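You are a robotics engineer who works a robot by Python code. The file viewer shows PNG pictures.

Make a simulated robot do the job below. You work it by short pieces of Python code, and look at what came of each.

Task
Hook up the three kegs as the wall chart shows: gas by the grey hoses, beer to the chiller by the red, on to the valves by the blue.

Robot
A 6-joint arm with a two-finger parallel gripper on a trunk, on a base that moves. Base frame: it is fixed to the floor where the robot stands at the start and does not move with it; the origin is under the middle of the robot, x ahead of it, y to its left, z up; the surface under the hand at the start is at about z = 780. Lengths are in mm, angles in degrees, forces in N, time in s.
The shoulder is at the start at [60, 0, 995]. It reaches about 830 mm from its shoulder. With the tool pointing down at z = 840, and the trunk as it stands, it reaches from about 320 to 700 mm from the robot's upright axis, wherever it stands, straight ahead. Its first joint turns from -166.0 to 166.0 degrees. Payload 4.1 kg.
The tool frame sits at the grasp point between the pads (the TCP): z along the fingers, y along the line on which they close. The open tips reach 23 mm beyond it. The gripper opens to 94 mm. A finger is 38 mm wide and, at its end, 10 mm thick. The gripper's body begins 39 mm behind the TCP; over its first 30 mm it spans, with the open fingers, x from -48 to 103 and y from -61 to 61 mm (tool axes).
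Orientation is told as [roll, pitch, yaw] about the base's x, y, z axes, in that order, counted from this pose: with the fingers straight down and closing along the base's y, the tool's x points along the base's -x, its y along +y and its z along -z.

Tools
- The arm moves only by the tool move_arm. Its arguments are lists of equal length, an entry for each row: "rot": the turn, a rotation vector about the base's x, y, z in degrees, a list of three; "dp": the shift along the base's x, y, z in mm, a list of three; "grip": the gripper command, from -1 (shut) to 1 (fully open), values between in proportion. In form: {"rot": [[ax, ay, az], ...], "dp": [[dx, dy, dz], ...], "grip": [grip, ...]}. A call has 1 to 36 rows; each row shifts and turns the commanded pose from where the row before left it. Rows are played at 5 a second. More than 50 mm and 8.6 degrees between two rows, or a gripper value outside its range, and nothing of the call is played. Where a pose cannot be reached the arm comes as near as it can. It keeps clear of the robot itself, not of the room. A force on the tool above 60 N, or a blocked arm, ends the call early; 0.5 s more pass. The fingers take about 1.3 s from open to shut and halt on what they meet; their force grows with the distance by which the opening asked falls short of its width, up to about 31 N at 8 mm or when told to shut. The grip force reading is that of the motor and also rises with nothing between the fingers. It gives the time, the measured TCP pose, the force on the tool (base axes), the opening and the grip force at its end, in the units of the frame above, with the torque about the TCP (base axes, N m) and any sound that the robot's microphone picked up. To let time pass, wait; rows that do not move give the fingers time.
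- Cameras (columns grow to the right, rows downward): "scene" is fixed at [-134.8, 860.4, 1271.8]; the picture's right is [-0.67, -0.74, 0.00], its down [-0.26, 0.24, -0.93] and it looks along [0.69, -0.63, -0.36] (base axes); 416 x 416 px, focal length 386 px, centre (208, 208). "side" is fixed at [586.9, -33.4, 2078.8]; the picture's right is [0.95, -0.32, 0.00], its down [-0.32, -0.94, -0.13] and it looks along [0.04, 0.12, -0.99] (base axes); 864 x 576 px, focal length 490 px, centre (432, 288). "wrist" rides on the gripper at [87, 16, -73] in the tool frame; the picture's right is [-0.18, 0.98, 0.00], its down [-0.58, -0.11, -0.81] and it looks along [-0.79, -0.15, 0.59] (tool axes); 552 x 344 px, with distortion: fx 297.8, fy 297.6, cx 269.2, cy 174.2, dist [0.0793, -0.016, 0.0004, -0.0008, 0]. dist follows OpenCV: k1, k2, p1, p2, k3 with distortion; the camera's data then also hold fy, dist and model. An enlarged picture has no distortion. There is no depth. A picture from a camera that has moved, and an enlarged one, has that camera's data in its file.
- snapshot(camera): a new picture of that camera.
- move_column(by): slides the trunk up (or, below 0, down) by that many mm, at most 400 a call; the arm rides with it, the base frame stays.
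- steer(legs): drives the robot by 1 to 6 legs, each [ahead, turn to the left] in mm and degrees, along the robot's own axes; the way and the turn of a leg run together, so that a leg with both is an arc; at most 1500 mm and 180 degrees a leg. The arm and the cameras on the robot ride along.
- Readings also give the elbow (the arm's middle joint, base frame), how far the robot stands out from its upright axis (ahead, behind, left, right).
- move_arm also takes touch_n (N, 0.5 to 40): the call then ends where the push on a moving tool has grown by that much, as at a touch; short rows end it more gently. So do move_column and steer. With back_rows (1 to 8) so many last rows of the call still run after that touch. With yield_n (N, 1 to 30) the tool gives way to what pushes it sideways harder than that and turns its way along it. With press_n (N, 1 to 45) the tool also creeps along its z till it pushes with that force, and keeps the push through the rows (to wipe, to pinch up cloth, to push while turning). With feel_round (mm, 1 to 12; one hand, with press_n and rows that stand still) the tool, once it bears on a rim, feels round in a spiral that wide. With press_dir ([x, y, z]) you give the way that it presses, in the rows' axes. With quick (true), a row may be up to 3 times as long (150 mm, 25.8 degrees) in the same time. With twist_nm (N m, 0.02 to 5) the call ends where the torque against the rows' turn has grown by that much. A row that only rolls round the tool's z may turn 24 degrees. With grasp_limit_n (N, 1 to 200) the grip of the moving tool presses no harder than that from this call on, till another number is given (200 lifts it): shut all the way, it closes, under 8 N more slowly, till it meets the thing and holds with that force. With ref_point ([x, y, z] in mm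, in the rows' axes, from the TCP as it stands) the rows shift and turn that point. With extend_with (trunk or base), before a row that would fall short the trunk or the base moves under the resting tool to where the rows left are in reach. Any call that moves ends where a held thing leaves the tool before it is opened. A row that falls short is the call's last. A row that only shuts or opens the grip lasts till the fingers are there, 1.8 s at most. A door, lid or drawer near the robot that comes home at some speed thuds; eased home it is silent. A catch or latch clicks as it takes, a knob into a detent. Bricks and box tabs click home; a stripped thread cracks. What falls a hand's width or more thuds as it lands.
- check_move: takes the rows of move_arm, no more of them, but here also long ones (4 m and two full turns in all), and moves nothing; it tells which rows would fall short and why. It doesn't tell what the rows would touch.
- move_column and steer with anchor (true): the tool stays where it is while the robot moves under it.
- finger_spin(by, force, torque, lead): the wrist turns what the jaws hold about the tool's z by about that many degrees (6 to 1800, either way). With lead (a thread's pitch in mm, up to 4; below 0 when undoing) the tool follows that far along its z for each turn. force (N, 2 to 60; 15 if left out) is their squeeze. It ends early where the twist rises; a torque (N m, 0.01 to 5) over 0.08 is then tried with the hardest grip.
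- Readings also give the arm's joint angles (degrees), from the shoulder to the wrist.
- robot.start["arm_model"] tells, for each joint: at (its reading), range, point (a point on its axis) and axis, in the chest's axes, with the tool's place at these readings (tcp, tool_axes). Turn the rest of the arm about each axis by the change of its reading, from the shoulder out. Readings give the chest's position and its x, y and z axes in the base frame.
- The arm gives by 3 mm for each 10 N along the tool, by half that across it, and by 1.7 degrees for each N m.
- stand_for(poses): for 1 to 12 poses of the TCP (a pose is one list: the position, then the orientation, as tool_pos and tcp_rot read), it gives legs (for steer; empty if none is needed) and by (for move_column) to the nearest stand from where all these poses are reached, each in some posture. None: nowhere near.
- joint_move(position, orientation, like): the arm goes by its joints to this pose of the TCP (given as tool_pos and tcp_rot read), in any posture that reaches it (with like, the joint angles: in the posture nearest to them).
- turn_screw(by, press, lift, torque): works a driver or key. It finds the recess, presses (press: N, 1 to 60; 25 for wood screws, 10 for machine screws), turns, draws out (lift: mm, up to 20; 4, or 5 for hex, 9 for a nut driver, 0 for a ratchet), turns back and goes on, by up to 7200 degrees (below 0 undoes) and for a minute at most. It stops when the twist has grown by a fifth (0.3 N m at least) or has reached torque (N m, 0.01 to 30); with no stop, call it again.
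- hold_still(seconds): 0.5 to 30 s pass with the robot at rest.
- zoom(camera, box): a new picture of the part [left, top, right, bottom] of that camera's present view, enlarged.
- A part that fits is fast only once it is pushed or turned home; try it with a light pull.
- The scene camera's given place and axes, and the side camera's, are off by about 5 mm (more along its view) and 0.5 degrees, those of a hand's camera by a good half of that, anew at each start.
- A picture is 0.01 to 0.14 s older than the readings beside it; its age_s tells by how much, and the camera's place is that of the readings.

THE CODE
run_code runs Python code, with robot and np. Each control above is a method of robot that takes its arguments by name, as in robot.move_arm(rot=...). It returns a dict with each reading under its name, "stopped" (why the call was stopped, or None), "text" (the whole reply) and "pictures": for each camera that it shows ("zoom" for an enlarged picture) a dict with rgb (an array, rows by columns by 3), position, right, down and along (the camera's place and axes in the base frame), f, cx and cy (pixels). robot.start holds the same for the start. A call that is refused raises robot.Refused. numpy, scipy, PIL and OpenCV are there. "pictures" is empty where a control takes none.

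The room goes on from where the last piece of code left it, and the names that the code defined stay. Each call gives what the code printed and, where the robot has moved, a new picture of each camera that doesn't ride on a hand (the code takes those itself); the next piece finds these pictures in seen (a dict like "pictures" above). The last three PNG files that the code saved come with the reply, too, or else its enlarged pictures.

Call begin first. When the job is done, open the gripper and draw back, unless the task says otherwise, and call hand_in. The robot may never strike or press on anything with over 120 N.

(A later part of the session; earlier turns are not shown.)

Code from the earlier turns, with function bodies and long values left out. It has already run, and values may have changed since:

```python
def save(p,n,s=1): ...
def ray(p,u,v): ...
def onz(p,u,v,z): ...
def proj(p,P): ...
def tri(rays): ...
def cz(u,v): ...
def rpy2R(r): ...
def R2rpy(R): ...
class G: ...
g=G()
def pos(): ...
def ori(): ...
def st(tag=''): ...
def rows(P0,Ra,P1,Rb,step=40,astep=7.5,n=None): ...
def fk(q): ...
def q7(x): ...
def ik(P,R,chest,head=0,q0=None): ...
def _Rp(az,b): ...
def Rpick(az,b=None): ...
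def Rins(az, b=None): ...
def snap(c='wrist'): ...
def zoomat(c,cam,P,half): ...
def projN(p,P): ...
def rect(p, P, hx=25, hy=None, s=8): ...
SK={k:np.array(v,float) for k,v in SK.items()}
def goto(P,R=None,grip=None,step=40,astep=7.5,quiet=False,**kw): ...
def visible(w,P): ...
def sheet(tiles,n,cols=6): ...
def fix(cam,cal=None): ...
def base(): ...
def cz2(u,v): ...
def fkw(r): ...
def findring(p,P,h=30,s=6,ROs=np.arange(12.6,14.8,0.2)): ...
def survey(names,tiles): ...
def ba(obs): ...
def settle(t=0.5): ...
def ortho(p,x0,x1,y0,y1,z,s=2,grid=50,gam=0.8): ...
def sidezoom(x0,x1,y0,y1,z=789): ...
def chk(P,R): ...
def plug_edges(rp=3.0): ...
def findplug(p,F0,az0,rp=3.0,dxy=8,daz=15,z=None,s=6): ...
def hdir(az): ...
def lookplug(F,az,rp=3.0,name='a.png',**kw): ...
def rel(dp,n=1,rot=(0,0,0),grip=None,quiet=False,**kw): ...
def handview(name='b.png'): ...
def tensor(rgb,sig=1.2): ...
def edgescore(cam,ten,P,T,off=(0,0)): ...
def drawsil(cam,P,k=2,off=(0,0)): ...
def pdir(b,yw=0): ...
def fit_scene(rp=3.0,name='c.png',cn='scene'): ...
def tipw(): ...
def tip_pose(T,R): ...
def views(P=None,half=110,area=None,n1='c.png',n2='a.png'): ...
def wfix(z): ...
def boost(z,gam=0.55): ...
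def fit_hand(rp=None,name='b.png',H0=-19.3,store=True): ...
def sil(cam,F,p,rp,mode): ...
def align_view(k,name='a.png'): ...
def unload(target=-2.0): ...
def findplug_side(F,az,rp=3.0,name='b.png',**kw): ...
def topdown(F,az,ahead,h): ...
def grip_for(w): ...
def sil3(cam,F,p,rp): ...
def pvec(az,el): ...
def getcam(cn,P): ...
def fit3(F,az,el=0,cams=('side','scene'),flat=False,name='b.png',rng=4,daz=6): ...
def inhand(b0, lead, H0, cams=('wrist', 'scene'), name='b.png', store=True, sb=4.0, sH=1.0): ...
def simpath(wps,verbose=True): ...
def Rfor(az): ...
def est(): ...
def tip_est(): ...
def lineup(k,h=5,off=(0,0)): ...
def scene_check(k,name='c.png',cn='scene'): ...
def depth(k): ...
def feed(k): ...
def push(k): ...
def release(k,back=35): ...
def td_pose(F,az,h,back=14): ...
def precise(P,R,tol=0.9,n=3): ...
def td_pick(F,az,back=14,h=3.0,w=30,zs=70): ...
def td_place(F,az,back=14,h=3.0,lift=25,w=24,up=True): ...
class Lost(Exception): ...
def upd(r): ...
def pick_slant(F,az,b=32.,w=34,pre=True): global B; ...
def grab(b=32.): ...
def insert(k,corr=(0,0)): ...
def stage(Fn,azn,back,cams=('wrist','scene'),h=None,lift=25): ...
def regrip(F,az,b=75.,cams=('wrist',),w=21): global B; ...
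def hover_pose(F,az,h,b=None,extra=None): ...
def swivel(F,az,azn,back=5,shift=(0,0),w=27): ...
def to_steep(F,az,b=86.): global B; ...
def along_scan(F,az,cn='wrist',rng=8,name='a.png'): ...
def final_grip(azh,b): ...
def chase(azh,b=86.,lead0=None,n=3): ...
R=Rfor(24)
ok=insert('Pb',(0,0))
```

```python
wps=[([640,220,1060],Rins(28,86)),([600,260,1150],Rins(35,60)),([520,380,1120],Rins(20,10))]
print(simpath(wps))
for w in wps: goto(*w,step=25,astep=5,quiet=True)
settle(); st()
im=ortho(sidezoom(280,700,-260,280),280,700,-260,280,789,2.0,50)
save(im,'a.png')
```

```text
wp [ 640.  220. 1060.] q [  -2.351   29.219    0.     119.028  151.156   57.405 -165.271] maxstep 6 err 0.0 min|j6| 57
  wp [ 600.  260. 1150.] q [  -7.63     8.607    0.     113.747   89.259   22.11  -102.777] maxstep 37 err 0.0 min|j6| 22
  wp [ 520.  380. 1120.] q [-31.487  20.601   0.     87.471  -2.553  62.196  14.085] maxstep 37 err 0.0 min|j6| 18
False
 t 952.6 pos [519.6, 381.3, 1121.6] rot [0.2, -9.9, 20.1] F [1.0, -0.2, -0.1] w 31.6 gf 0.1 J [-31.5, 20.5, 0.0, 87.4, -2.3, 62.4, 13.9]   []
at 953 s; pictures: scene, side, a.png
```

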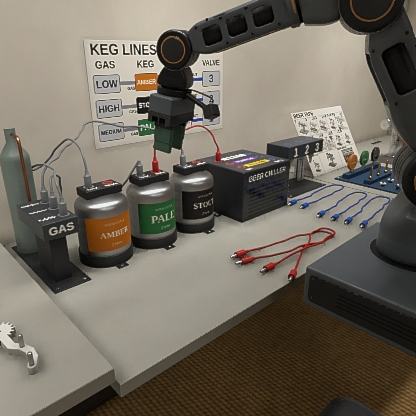

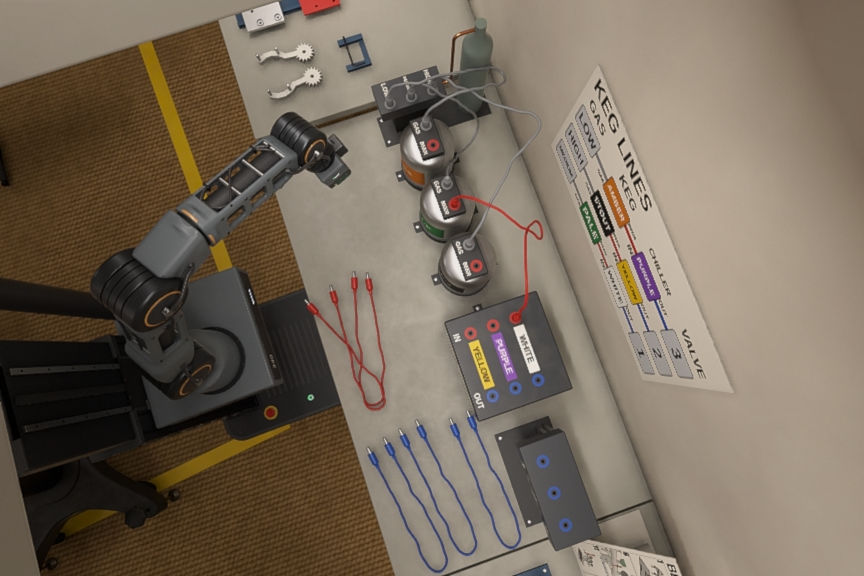

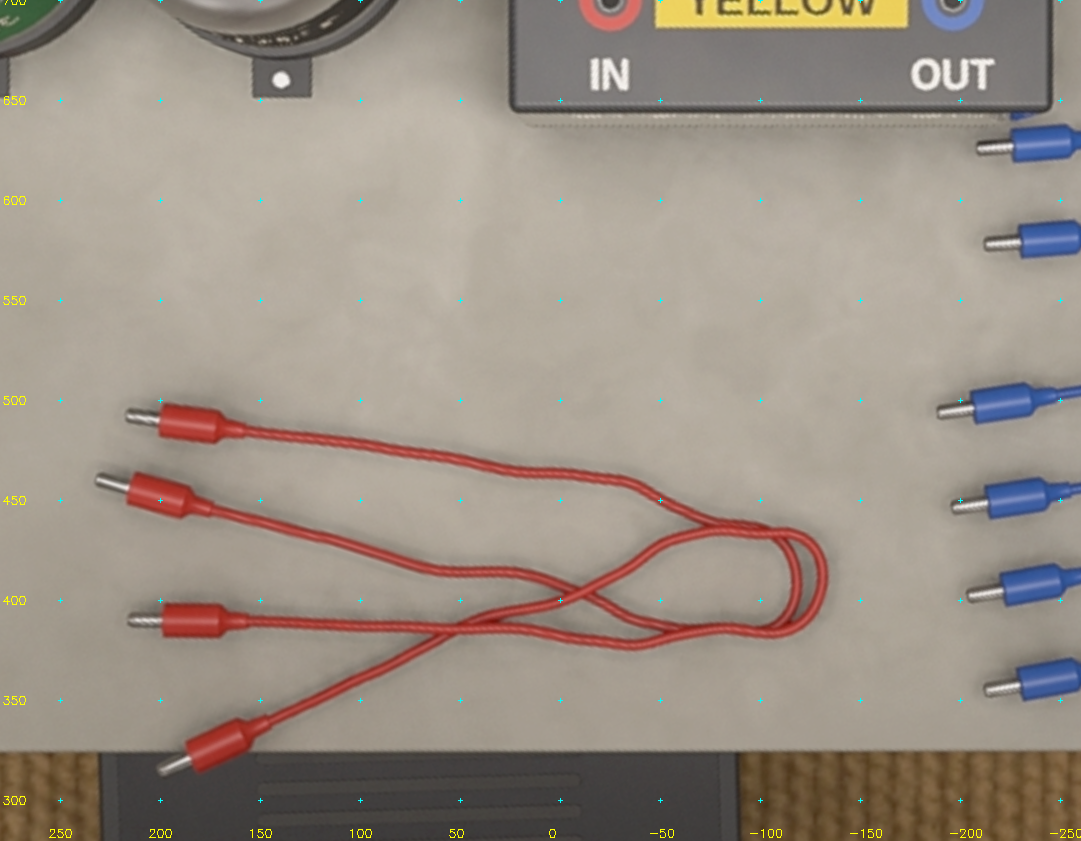

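```python
F,az,_=fit3([321,184,789],115,cams=('side',),flat=True,rng=4,daz=5)
B=32.
wps=[([450,250,1050],Rpick(az+20,85)),([400,150,960],Rpick(az,55)),hover_pose(F,az,90,32),hover_pose(F,az,0,32)]
print(simpath(wps))
```

```text
fit3 [322.145 184.383 789.   ] az 113.6 el 0.0 score 0.83
  wp [ 450.  250. 1050.] q [-17.685  10.146   0.    114.08    5.371  57.937  62.762] maxstep 6 err 0.0 min|j6| 58
  wp [400. 150. 960.] q [ 10.308  19.34    0.    127.591  34.565  58.7    32.661] maxstep 9 err 0.0 min|j6| 56
  wp [334.857 155.264 898.301] q [ 18.636  36.278   0.    132.355  44.913  65.733   9.437] maxstep 8 err 0.0 min|j6| 61
  wp [334.857 155.264 808.301] q [ 18.637  54.173   0.    124.925  48.961  58.572   0.794] maxstep 9 err 0.0 min|j6| 59
True
at 953 s; pictures: b.png
```

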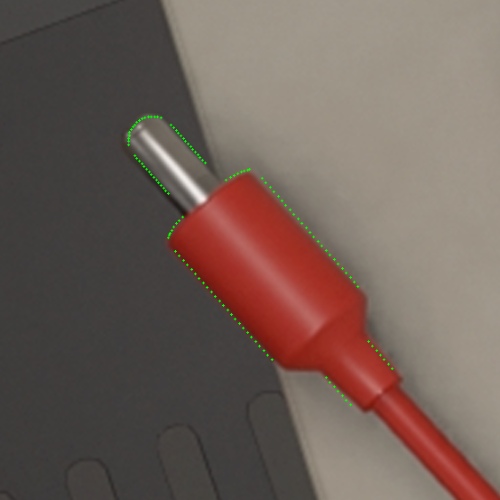

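```python
for w in wps[:3]: r=goto(*w,step=25,astep=6,quiet=True,grip=grip_for(32))
settle(); st(); print(r['text'][:200])
print(robot.check_move(rot=[[0,0,0]]*3,dp=[[0,0,-30]]*3,grip=[g.grip]*3)['text'])
save(snap('scene'),'a.png',2); save(snap(),'b.png',1.5)
```

```text
t 958.9 pos [333.8, 156.1, 900.0] rot [-0.5, 58.0, -66.6] F [0.4, -0.3, 0.8] w 31.6 gf 0.1 J [18.7, 36.2, 0.0, 132.3, 44.4, 65.9, 9.8]   []
time: 958.4
tool_pos: [333.5, 156.1, 899.6]
tcp_rot: [-0.5, 58.3, -66.6]
wrist_force: [0.1, -1.0, -0.2]
wrist_torque: [0.0, -0.01, 0.0]
gripper_width: 31.6
gripper_force: 0.0
joint angles: [18.8, 36.3
every row is in reach
at 959 s; pictures: scene, side, a.png, b.png
```

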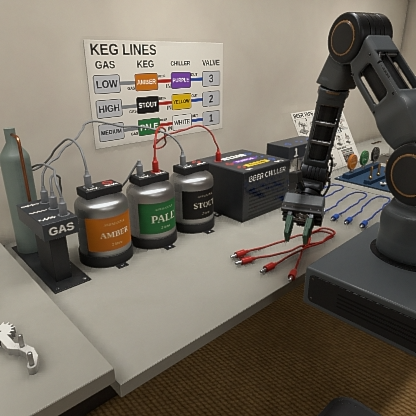

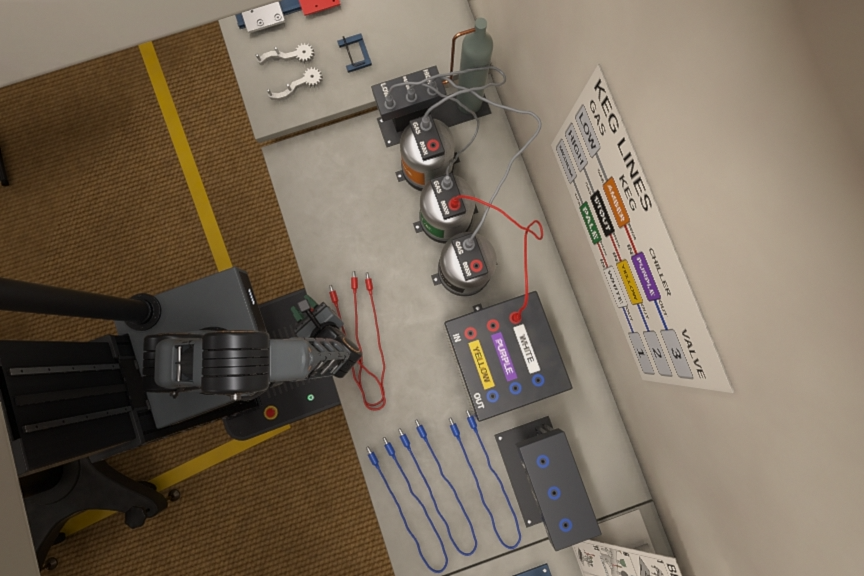

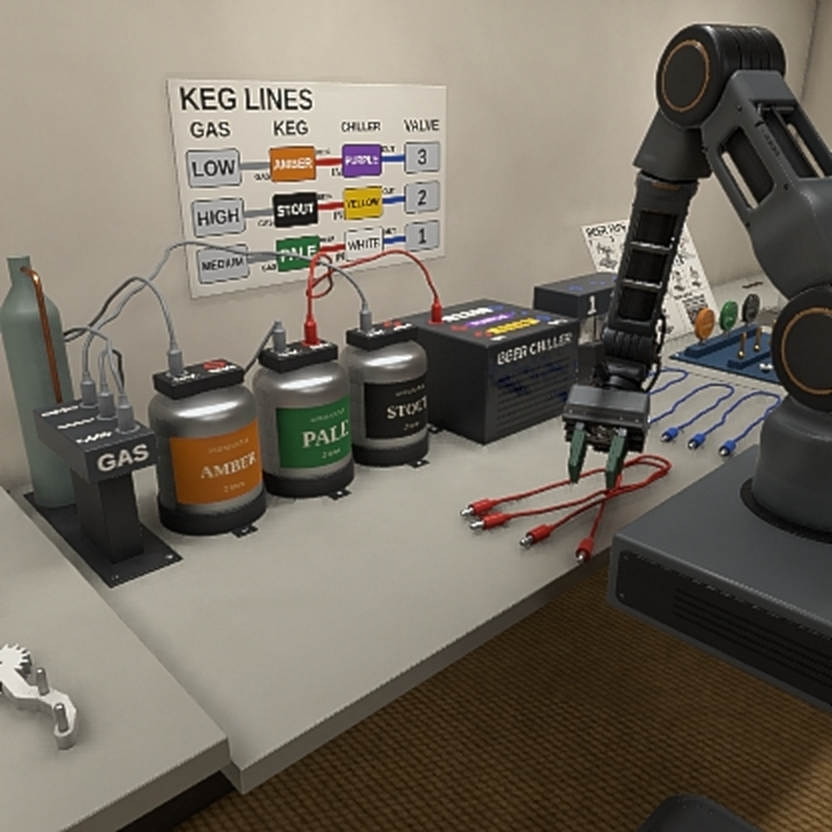

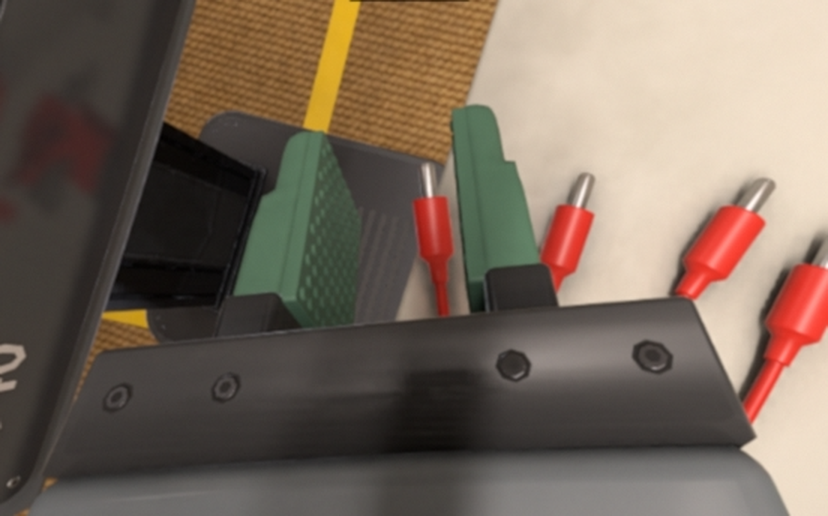

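```python
F,az=pick_slant(F,az,w=32)
save(snap(),'b.png',1.5)
```

```text
fit3 [320.476 183.874 789.   ] az 114.6 el 0.0 score 0.75
fit3 [319.893 184.449 789.   ] az 114.4 el 0.0 score 0.76
rel t 969.2 pos [332.7, 156.2, 808.5] rot [0.5, 57.9, -65.2] F [-0.2, 0.2, 0.8] w 31.6 gf 0.2 J [18.6, 54.2, 0.0, 125.2, 48.5, 58.3, 0.2] STOP stopped in row 16: the force on the tool changed by as much as was asked; the commanded pose now lies on the row's line, as far along as the tool got []
down t 969.7 pos [332.7, 156.2, 808.5] rot [0.5, 57.9, -65.2] F [0.5, 1.2, 0.1] w 31.6 gf 0.1 J [18.6, 54.1, 0.0, 125.2, 48.5, 58.3, 0.2]   []
at 970 s; pictures: scene, side, a.png, b.png
```

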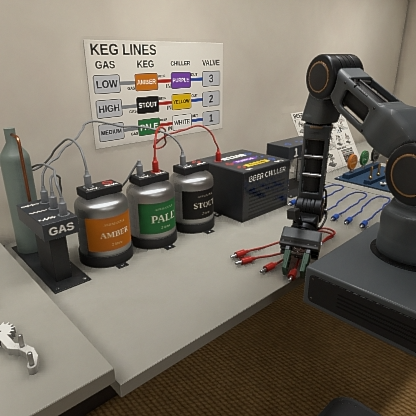

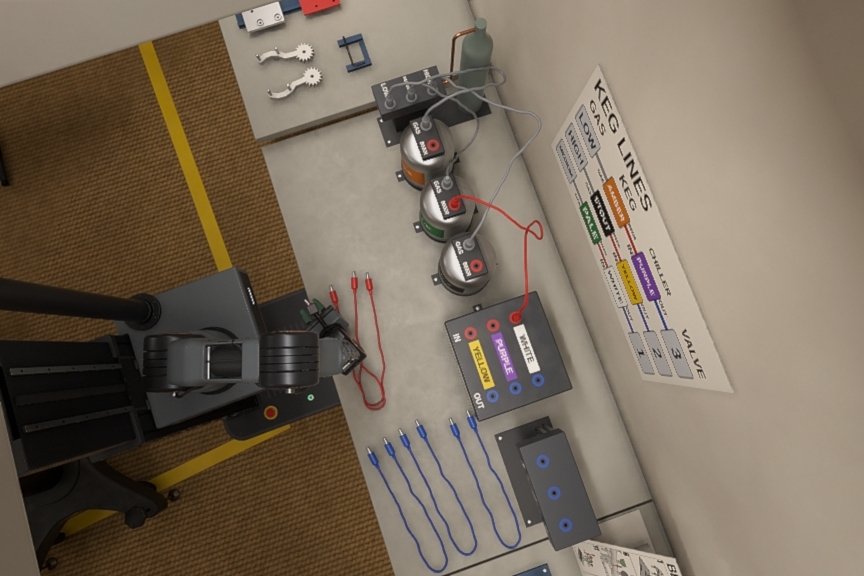

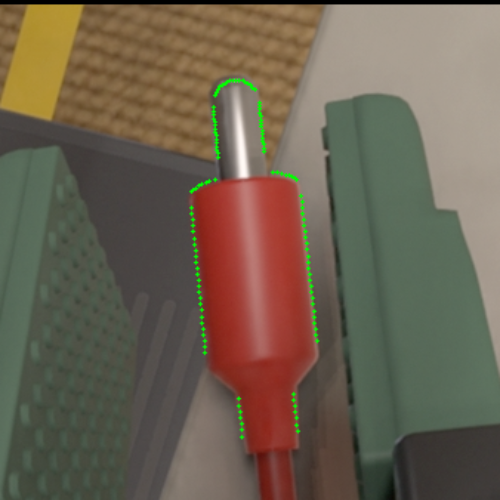

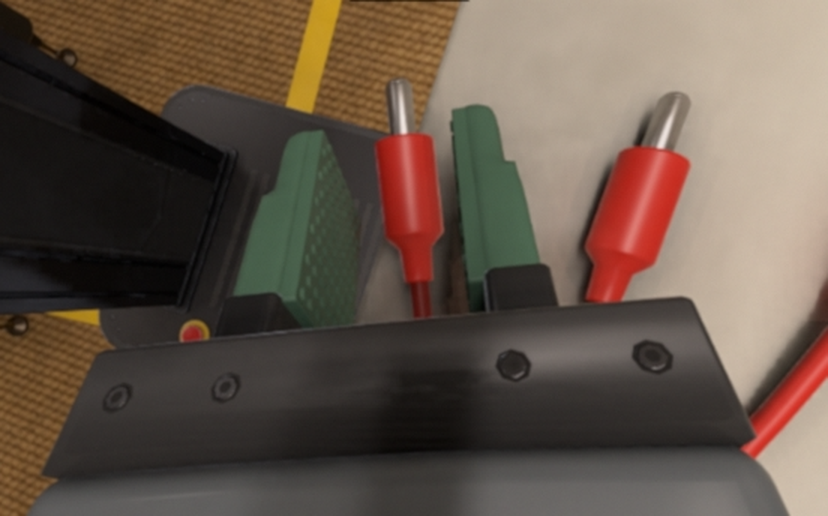

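```python
grab(); st()
x=inhand(32,31.8,-19.3)
im=ortho(sidezoom(280,700,-260,280),280,700,-260,280,789,1.5,50); save(im,'a.png')
```

```text
closed t 971.5 pos [332.5, 156.1, 808.6] rot [0.4, 57.9, -65.2] F [-1.1, -1.3, -0.1] w 16.7 gf 30.8 J [18.6, 54.1, 0.0, 125.2, 48.5, 58.3, 0.2]   []
 t 974.0 pos [332.4, 158.0, 839.7] rot [0.6, 57.9, -65.1] F [-0.9, -0.7, 0.3] w 16.7 gf 30.6 J [18.4, 48.1, 0.0, 128.2, 47.4, 60.4, 2.9]   []
inhand [31.19, -0.44, -19.7, 37.61, 0.11, 0.28, 1.28] 0.72 tip_t [12.386 -0.368 50.415]
at 974 s; pictures: scene, side, b.png, a.png
```

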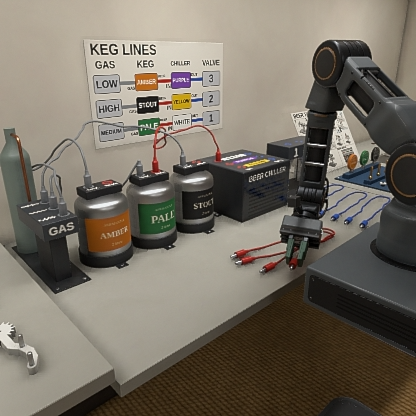

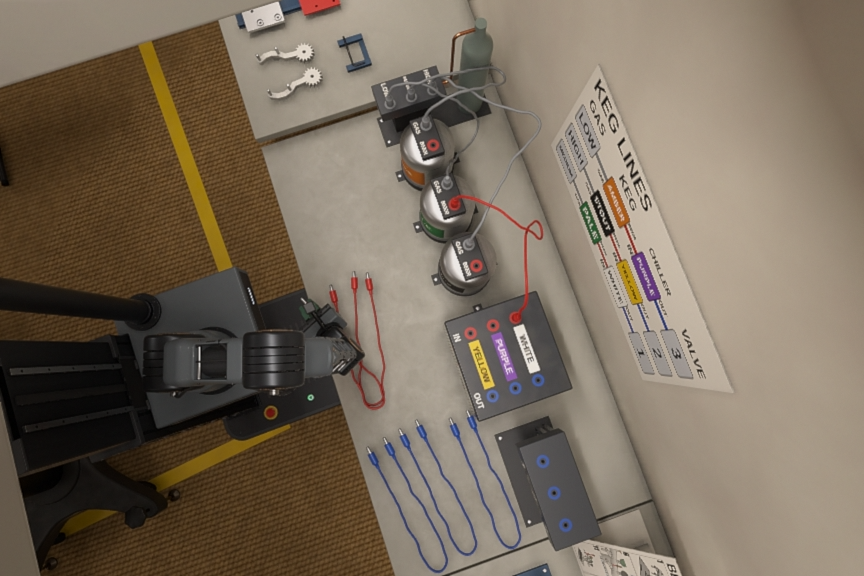

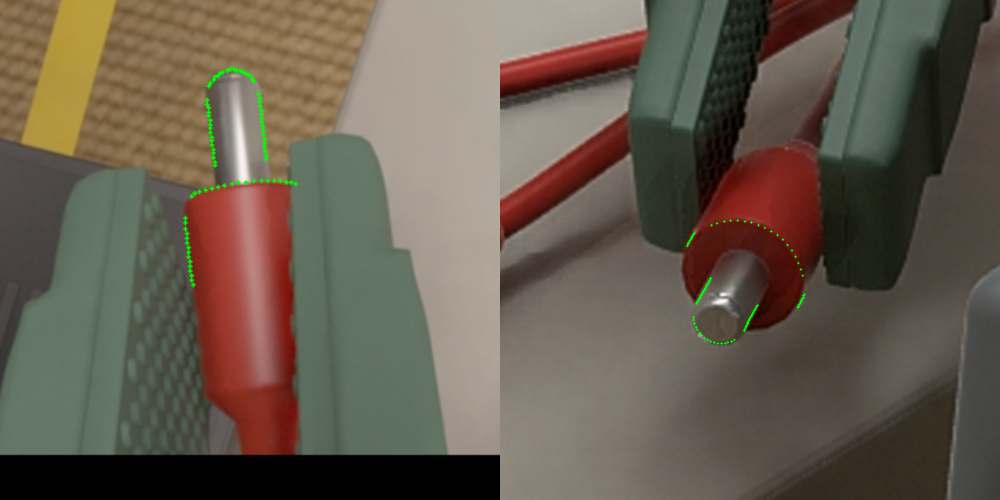

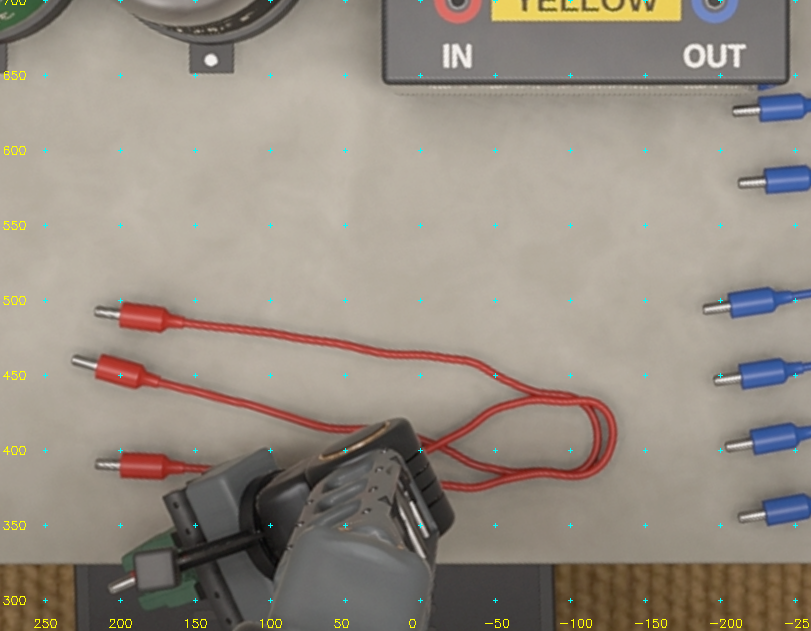

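```python
R=ori()
goto([370,130,920],Rpick(100,32),step=10,astep=3,quiet=True); settle(); st()
save(getcam('scene',[420,50,830])['rgb'],'a.png')
goto([430,90,1020],Rpick(90,32),step=10,astep=3,quiet=True); settle(); st()
z=robot.zoom(camera='scene',box=[200,150,370,320])['pictures']['zoom']; save(z['rgb'],'b.png',2)
```

```text
t 977.0 pos [370.7, 130.2, 919.7] rot [0.0, 58.0, -80.0] F [1.5, 0.0, 0.0] w 16.7 gf 31.1 J [24.7, 33.4, 0.0, 130.5, 50.0, 67.8, 14.6]   []
 t 980.5 pos [430.2, 87.2, 1019.7] rot [-0.5, 57.9, -90.5] F [0.2, -0.1, -1.4] w 16.7 gf 31.1 J [28.8, 21.7, 0.0, 121.5, 50.1, 78.9, 33.2]   []
at 980 s; pictures: scene, side, a.png, b.png
```

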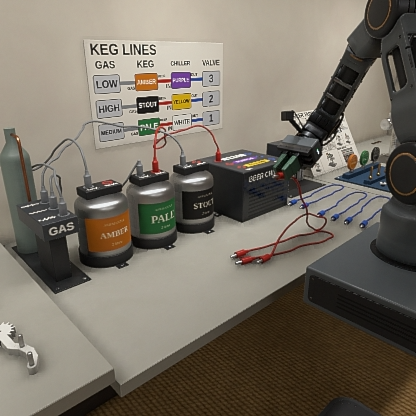

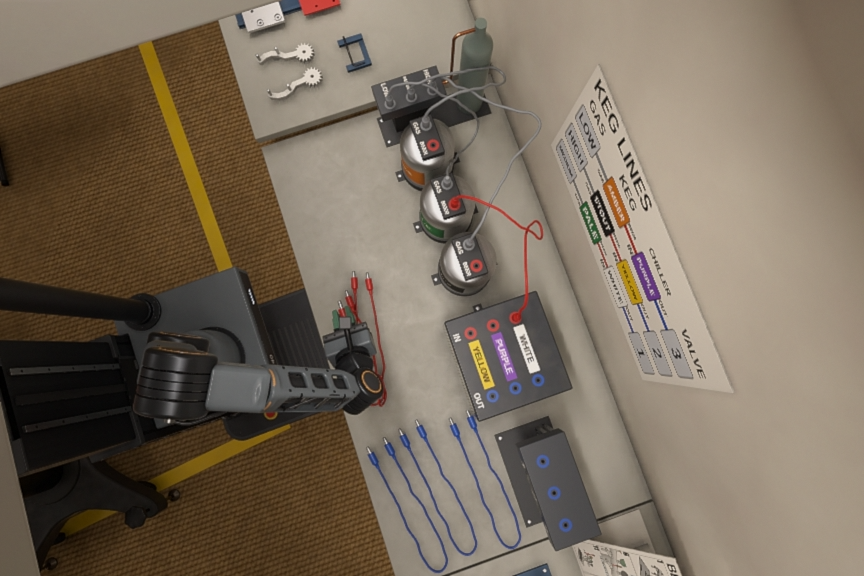

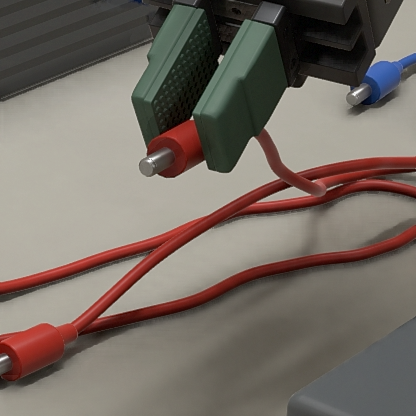

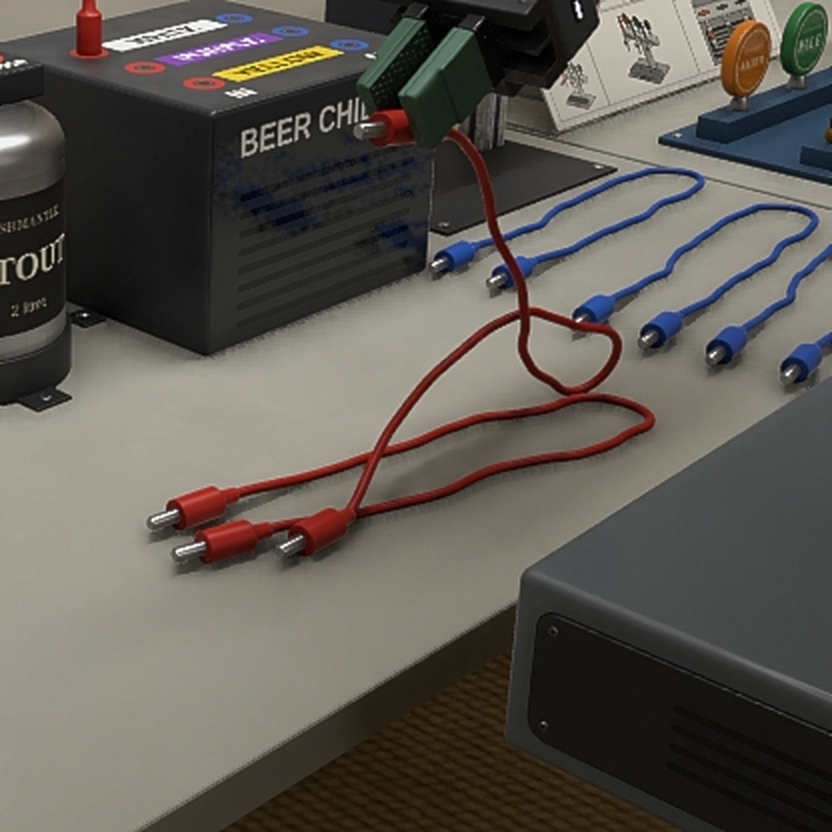

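```python
wps=[([440,120,1200],Rpick(85,32)),([440,150,1380],Rpick(80,32))]
print(simpath(wps))
for w in wps: goto(*w,step=12,astep=3,quiet=True); settle(); st()
z=robot.zoom(camera='scene',box=[130,30,400,300])['pictures']['zoom']; save(z['rgb'],'b.png',2)
```

```text
wp [ 440.  120. 1200.] q [ 24.289   0.537   0.    113.29   53.911  91.225  60.648] maxstep 7 err 0.0 min|j6| 82
  wp [ 440.  150. 1380.] q [ 20.179  -5.146   0.     88.542  58.594 100.743  91.095] maxstep 8 err 0.0 min|j6| 94
True
 t 984.5 pos [439.9, 120.1, 1199.5] rot [0.2, 58.1, -94.4] F [-0.1, 0.1, -0.7] w 16.7 gf 30.9 J [24.4, 0.8, 0.0, 113.2, 53.9, 91.6, 60.2]   []
 t 988.9 pos [439.8, 150.6, 1381.0] rot [-0.2, 58.1, -100.6] F [0.3, 0.0, -0.5] w 16.7 gf 30.9 J [20.4, -5.1, 0.0, 88.7, 58.7, 100.7, 91.1]   []
at 989 s; pictures: scene, side, b.png
```

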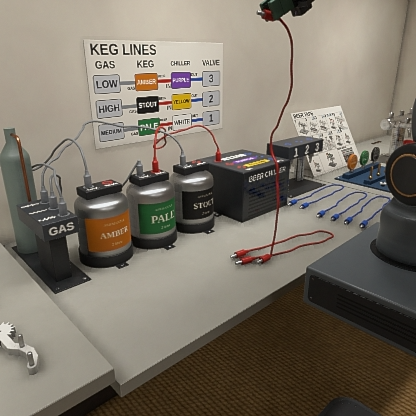

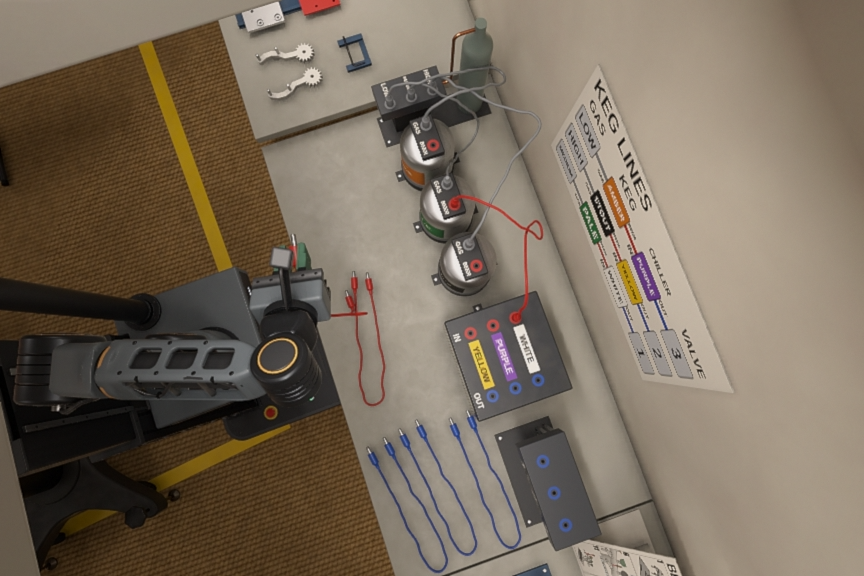

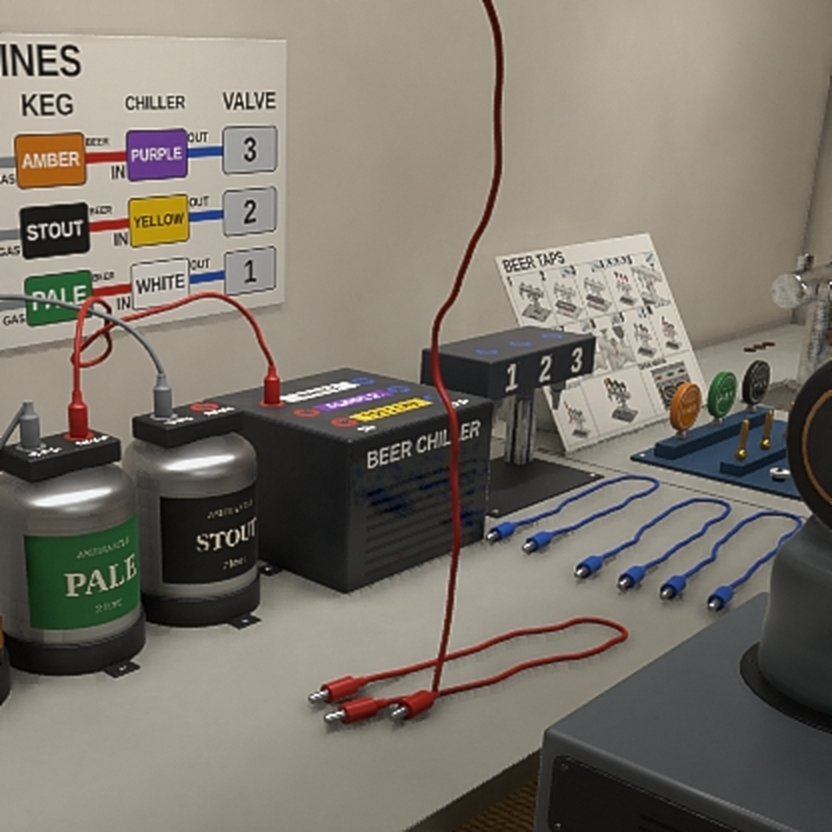

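```python
wps=[([435,170,1500],Rpick(80,32)),([570,300,1500],Rpick(75,32)),([570,300,1420],Rpick(75,32))]
print(simpath(wps))
goto(*wps[0],step=8,astep=3,quiet=True); settle(2); st()
z=robot.zoom(camera='scene',box=[180,170,320,310])['pictures']['zoom']; save(z['rgb'],'a.png',1.5)
```

```text
wp [ 435.  170. 1500.] q [ 17.141   3.245   0.     56.864  63.613 109.568 113.654] maxstep 13 err 0.0 min|j6| 103
  wp [ 570.  300. 1500.] q [ -4.093  34.173   0.     12.752  53.525  95.392 136.353] maxstep 22 err 15.0 min|j6| 95
  wp [ 570.  300. 1420.] q [ -4.259  18.625   0.     52.238  52.883  83.585 117.321] maxstep 20 err 0.0 min|j6| 84
False
 t 994.6 pos [436.2, 169.7, 1497.0] rot [0.0, 58.1, -99.8] F [0.6, -0.1, -0.4] w 16.7 gf 30.6 J [17.4, 3.1, 0.0, 57.6, 63.7, 109.7, 113.0]   []
at 995 s; pictures: scene, side, a.png
```

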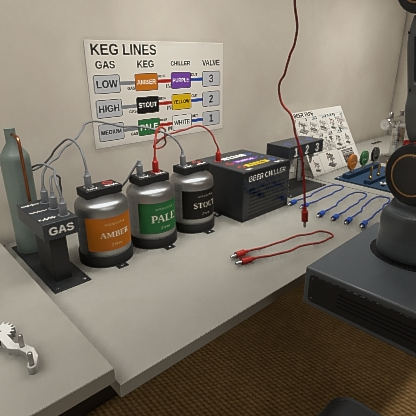

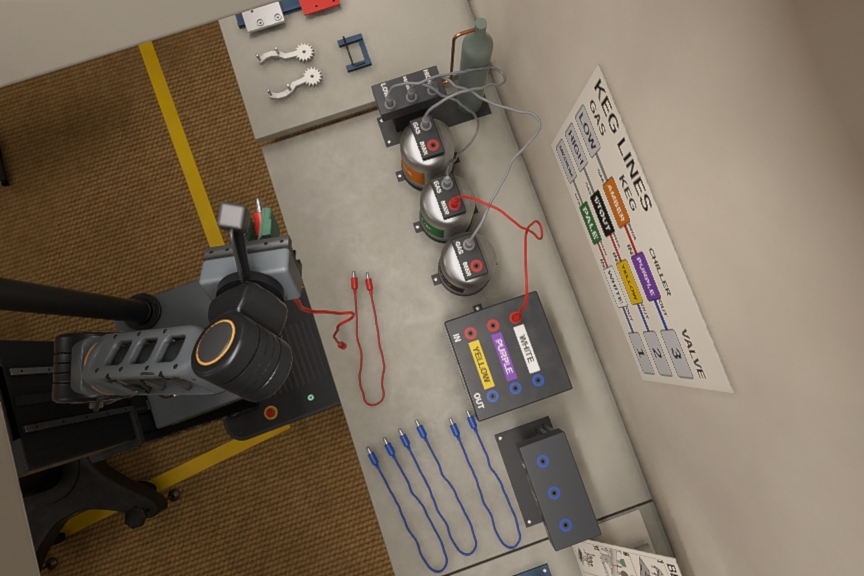

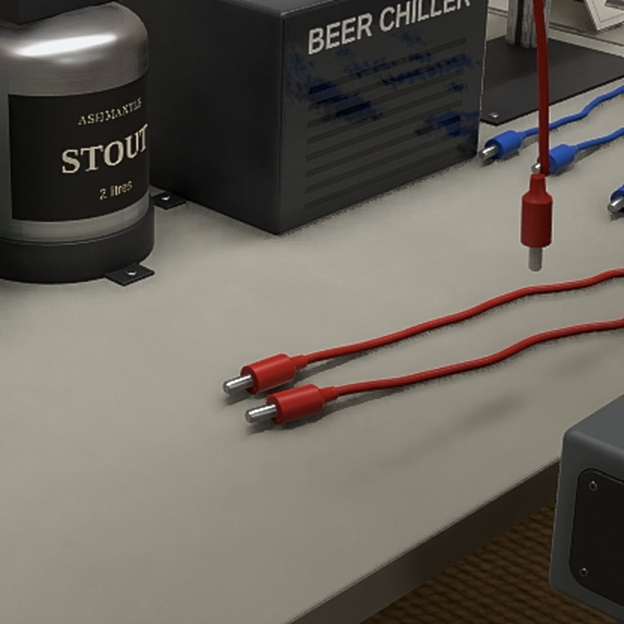

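```python
r=robot.move_column(by=60); upd(r); 
wps=[([440,180,1470],Rpick(80,32)),([570,340,1465],Rpick(75,32))]
print(simpath(wps))
goto(*wps[0],step=10,astep=3,quiet=True)
goto(*wps[1],step=7,astep=3,quiet=True); settle(2); st()
z=robot.zoom(camera='scene',box=[140,150,300,310])['pictures']['zoom']; save(z['rgb'],'a.png',1.5)
```

```text
wp [ 440.  180. 1470.] q [15.499 -5.139  0.    82.844 59.138 99.73  98.469] maxstep 14 err 0.0 min|j6| 100
  wp [ 570.  340. 1465.] q [ -9.234  18.374   0.     54.931  51.195  78.351 118.32 ] maxstep 9 err 0.0 min|j6| 78
True
 t 1011.5 pos [571.0, 339.6, 1465.6] rot [0.0, 57.8, -105.1] F [0.0, -0.3, -0.5] w 16.7 gf 31.0 J [-9.2, 19.0, 0.0, 53.8, 51.1, 78.8, 118.7]   []
at 1012 s; pictures: scene, side, a.png
```

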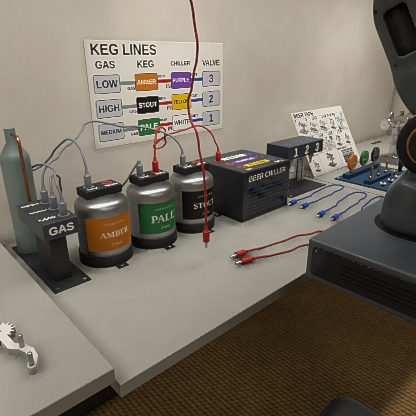

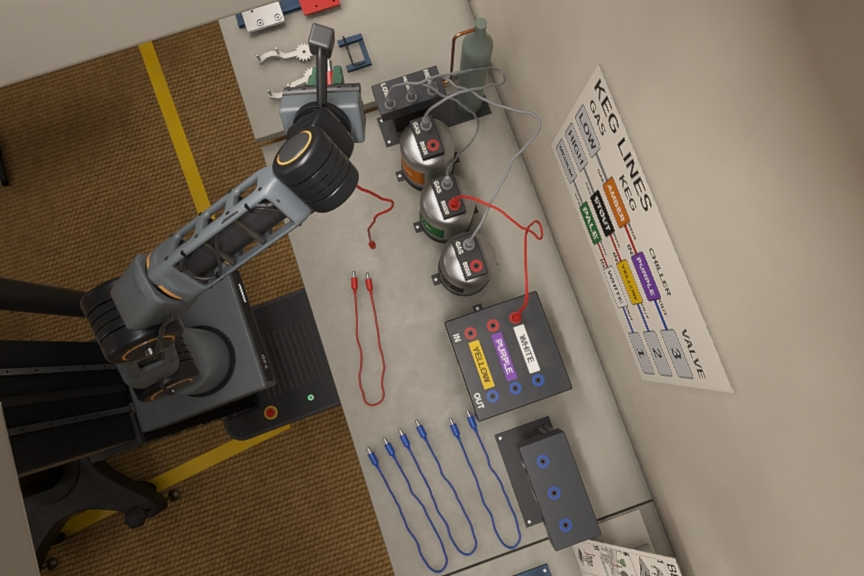

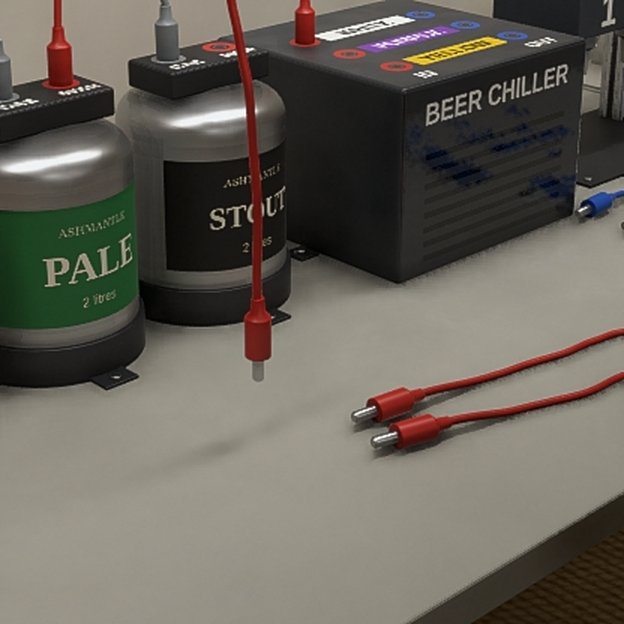

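```python
wps=[([605,335,1450],Rpick(80,32)),([605,290,1385],Rpick(85,32)),([600,170,1310],Rpick(110,50)),([590,90,1240],Rpick(150,80)),([600,30,1180],Rins(0,20)),([620,0,1130],Rins(0,37))]
print(simpath(wps))
goto(*wps[0],step=7,astep=3,quiet=True); settle(1.5)
goto(*wps[1],step=6,astep=3,quiet=True)
goto(*wps[2],step=10,astep=3,quiet=True); settle(); st()
z=robot.zoom(camera='scene',box=[120,60,360,300])['pictures']['zoom']; save(z['rgb'],'a.png',1.5)
goto(*wps[3],step=10,astep=4,quiet=True); settle(); st()
z=robot.zoom(camera='scene',box=[120,60,360,300])['pictures']['zoom']; save(z['rgb'],'b.png',1.5)
```

```text
wp [ 605.  335. 1450.] q [ -7.283  29.743   0.     40.446  53.597  85.481 116.743] maxstep 8 err 0.0 min|j6| 82
  wp [ 605.  290. 1385.] q [-1.744 25.597  0.    58.543 57.246 86.072 99.397] maxstep 11 err 0.0 min|j6| 85
  wp [ 600.  170. 1310.] q [  6.661  37.054   0.     46.151  38.63  111.148  74.686] maxstep 8 err 0.0 min|j6| 94
  wp [ 590.   90. 1240.] q [ 5.619 29.626  0.    63.399  4.382 95.95  26.093] maxstep 9 err 0.0 min|j6| 96
  wp [ 600.   30. 1180.] q [ 11.947  16.813   0.     93.768   4.605  49.796 -12.714] maxstep 9 err 0.0 min|j6| 50
  wp [ 620.    0. 1130.] q [ 16.463  18.489   0.    105.008  24.105  22.189 -34.474] maxstep 15 err 0.0 min|j6| 22
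True
 t 1021.9 pos [600.8, 172.2, 1311.1] rot [-0.2, 39.9, -70.1] F [0.6, 0.2, 0.2] w 16.7 gf 31.1 J [6.4, 37.3, 0.0, 45.8, 38.5, 111.1, 75.1]   []
 t 1026.1 pos [590.5, 89.4, 1237.4] rot [0.0, 10.1, -30.0] F [-0.2, -0.3, -0.5] w 16.7 gf 31.1 J [5.7, 30.1, 0.0, 63.2, 4.5, 95.8, 26.0]   []
at 1026 s; pictures: scene, side, a.png, b.png
```

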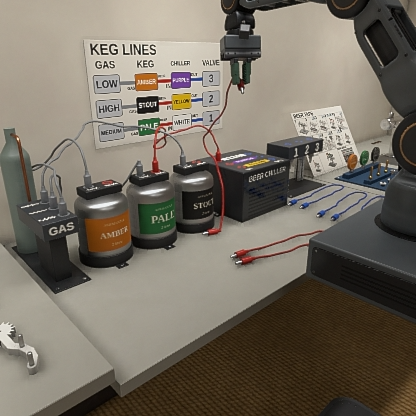

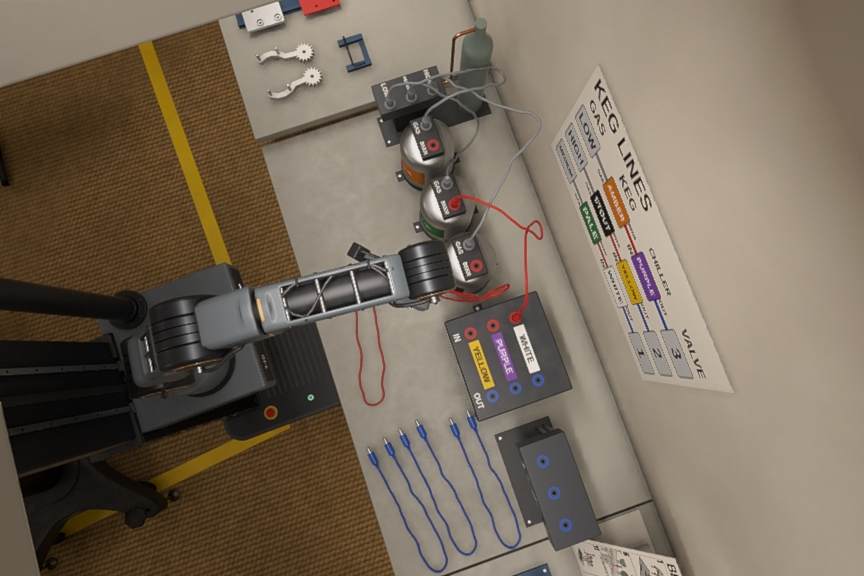

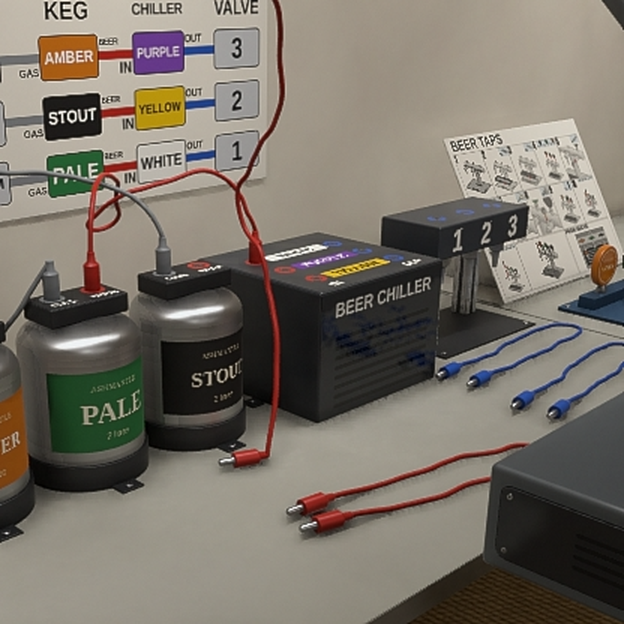

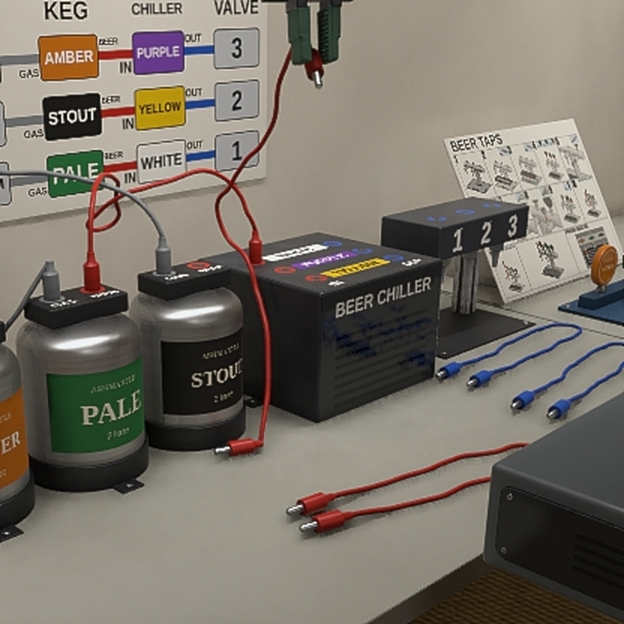

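```python
wps=[([540,180,1330],Rpick(130,60)),([500,330,1410],Rpick(115,45)),([480,430,1400],Rpick(115,45))]
print(simpath(wps))
goto(*wps[0],step=10,astep=3,quiet=True)
goto(*wps[1],step=8,astep=3,quiet=True); settle(1.0)
z=robot.zoom(camera='scene',box=[80,100,320,340])['pictures']['zoom']; save(z['rgb'],'a.png',1.5)
goto(*wps[2],step=7,astep=3,quiet=True); settle(1.5); st()
z=robot.zoom(camera='scene',box=[80,100,320,340])['pictures']['zoom']; save(z['rgb'],'b.png',1.5)
```

```text
wp [ 540.  180. 1330.] q [  1.51   26.667   0.     56.184  25.094 115.     57.275] maxstep 12 err 0.9 min|j6| 104
  wp [ 500.  330. 1410.] q [-11.307  22.628   0.     53.043  46.83  108.563  91.893] maxstep 9 err 0.6 min|j6| 109
  wp [ 480.  430. 1400.] q [-23.448  25.337   0.     50.774  45.839  99.729  99.942] maxstep 6 err 0.0 min|j6| 100
True
 t 1040.7 pos [480.6, 431.0, 1401.2] rot [-0.1, 44.8, -65.4] F [-0.2, 0.2, -0.1] w 16.7 gf 31.3 J [-23.4, 25.8, 0.0, 49.9, 45.7, 99.9, 100.5]   []
at 1041 s; pictures: scene, side, a.png, b.png
```

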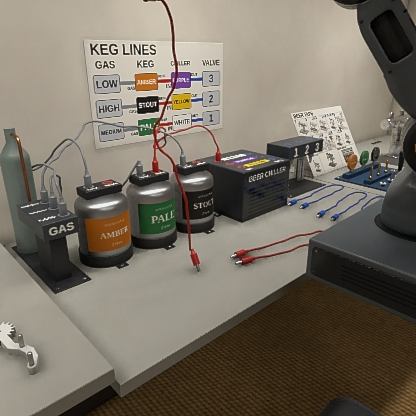

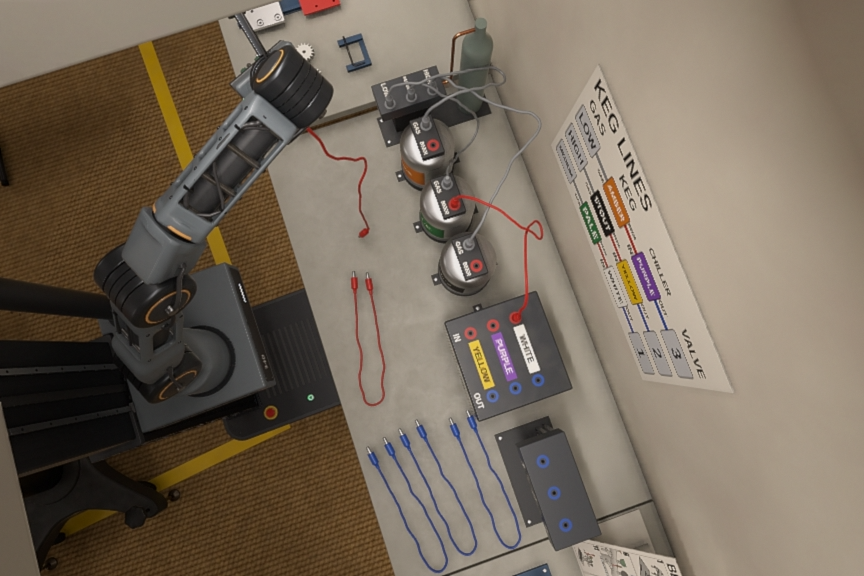

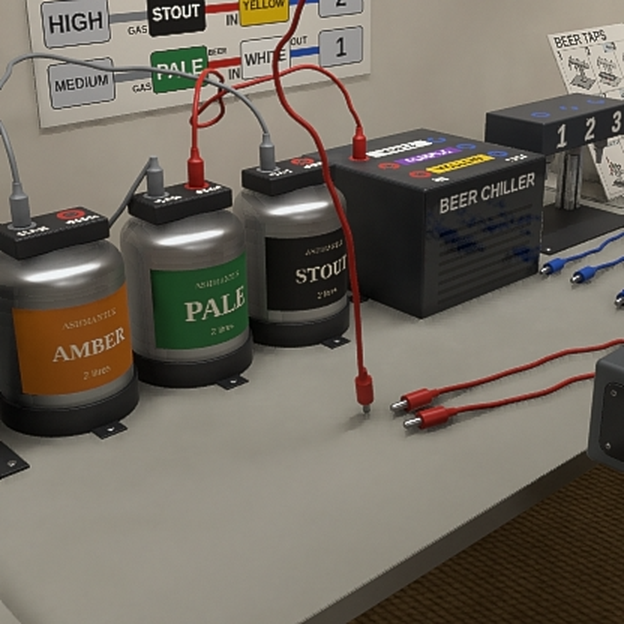

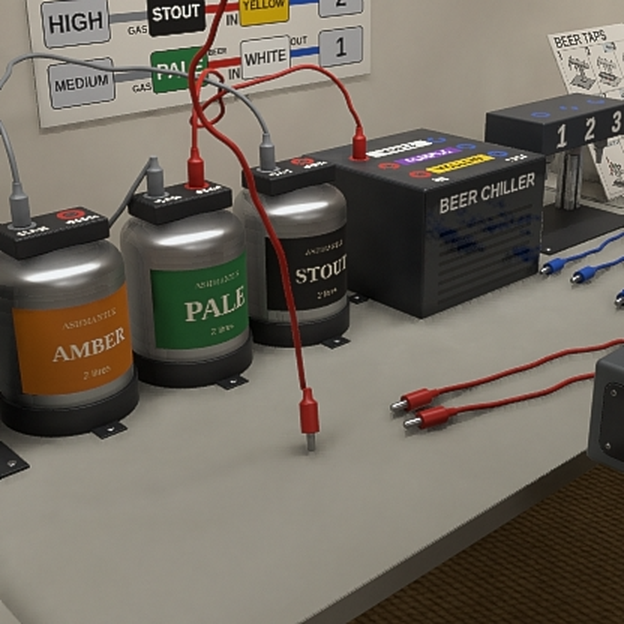

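```python
wps=[([480,300,1385],Rpick(112,45)),([490,190,1300],Rpick(112,55)),([530,90,1210],Rpick(120,90)),([590,10,1150],Rins(-50,30))]
print(simpath(wps))
goto(*wps[0],step=8,astep=3,quiet=True)
goto(*wps[1],step=10,astep=3,quiet=True); settle()
z=robot.zoom(camera='scene',box=[100,70,340,310])['pictures']['zoom']; save(z['rgb'],'a.png',1.5)
goto(*wps[2],step=10,astep=3,quiet=True)
goto(*wps[3],step=10,astep=3,quiet=True); settle(); st()
z=robot.zoom(camera='scene',box=[100,70,340,310])['pictures']['zoom']; save(z['rgb'],'b.png',1.5)
```

```text
wp [ 480.  300. 1385.] q [ -7.902  13.51    0.     70.256  45.162 103.22   85.553] maxstep 9 err 0.0 min|j6| 100
  wp [ 490.  190. 1300.] q [ 3.657 11.113  0.    84.49  31.998 98.77  66.856] maxstep 7 err 0.0 min|j6| 99
  wp [ 530.   90. 1210.] q [ 4.418 12.333  0.    92.756 -0.005 74.896 57.183] maxstep 8 err 0.0 min|j6| 75
  wp [ 590.   10. 1150.] q [  5.982  17.116   0.    101.016 -30.841  44.204  64.674] maxstep 10 err 0.0 min|j6| 44
True
 t 1060.3 pos [591.5, 8.7, 1151.1] rot [-0.3, -29.9, -49.9] F [0.2, -0.7, -0.2] w 16.7 gf 31.4 J [6.1, 17.4, 0.0, 100.4, -30.6, 44.6, 64.2]   []
at 1060 s; pictures: scene, side, a.png, b.png
```

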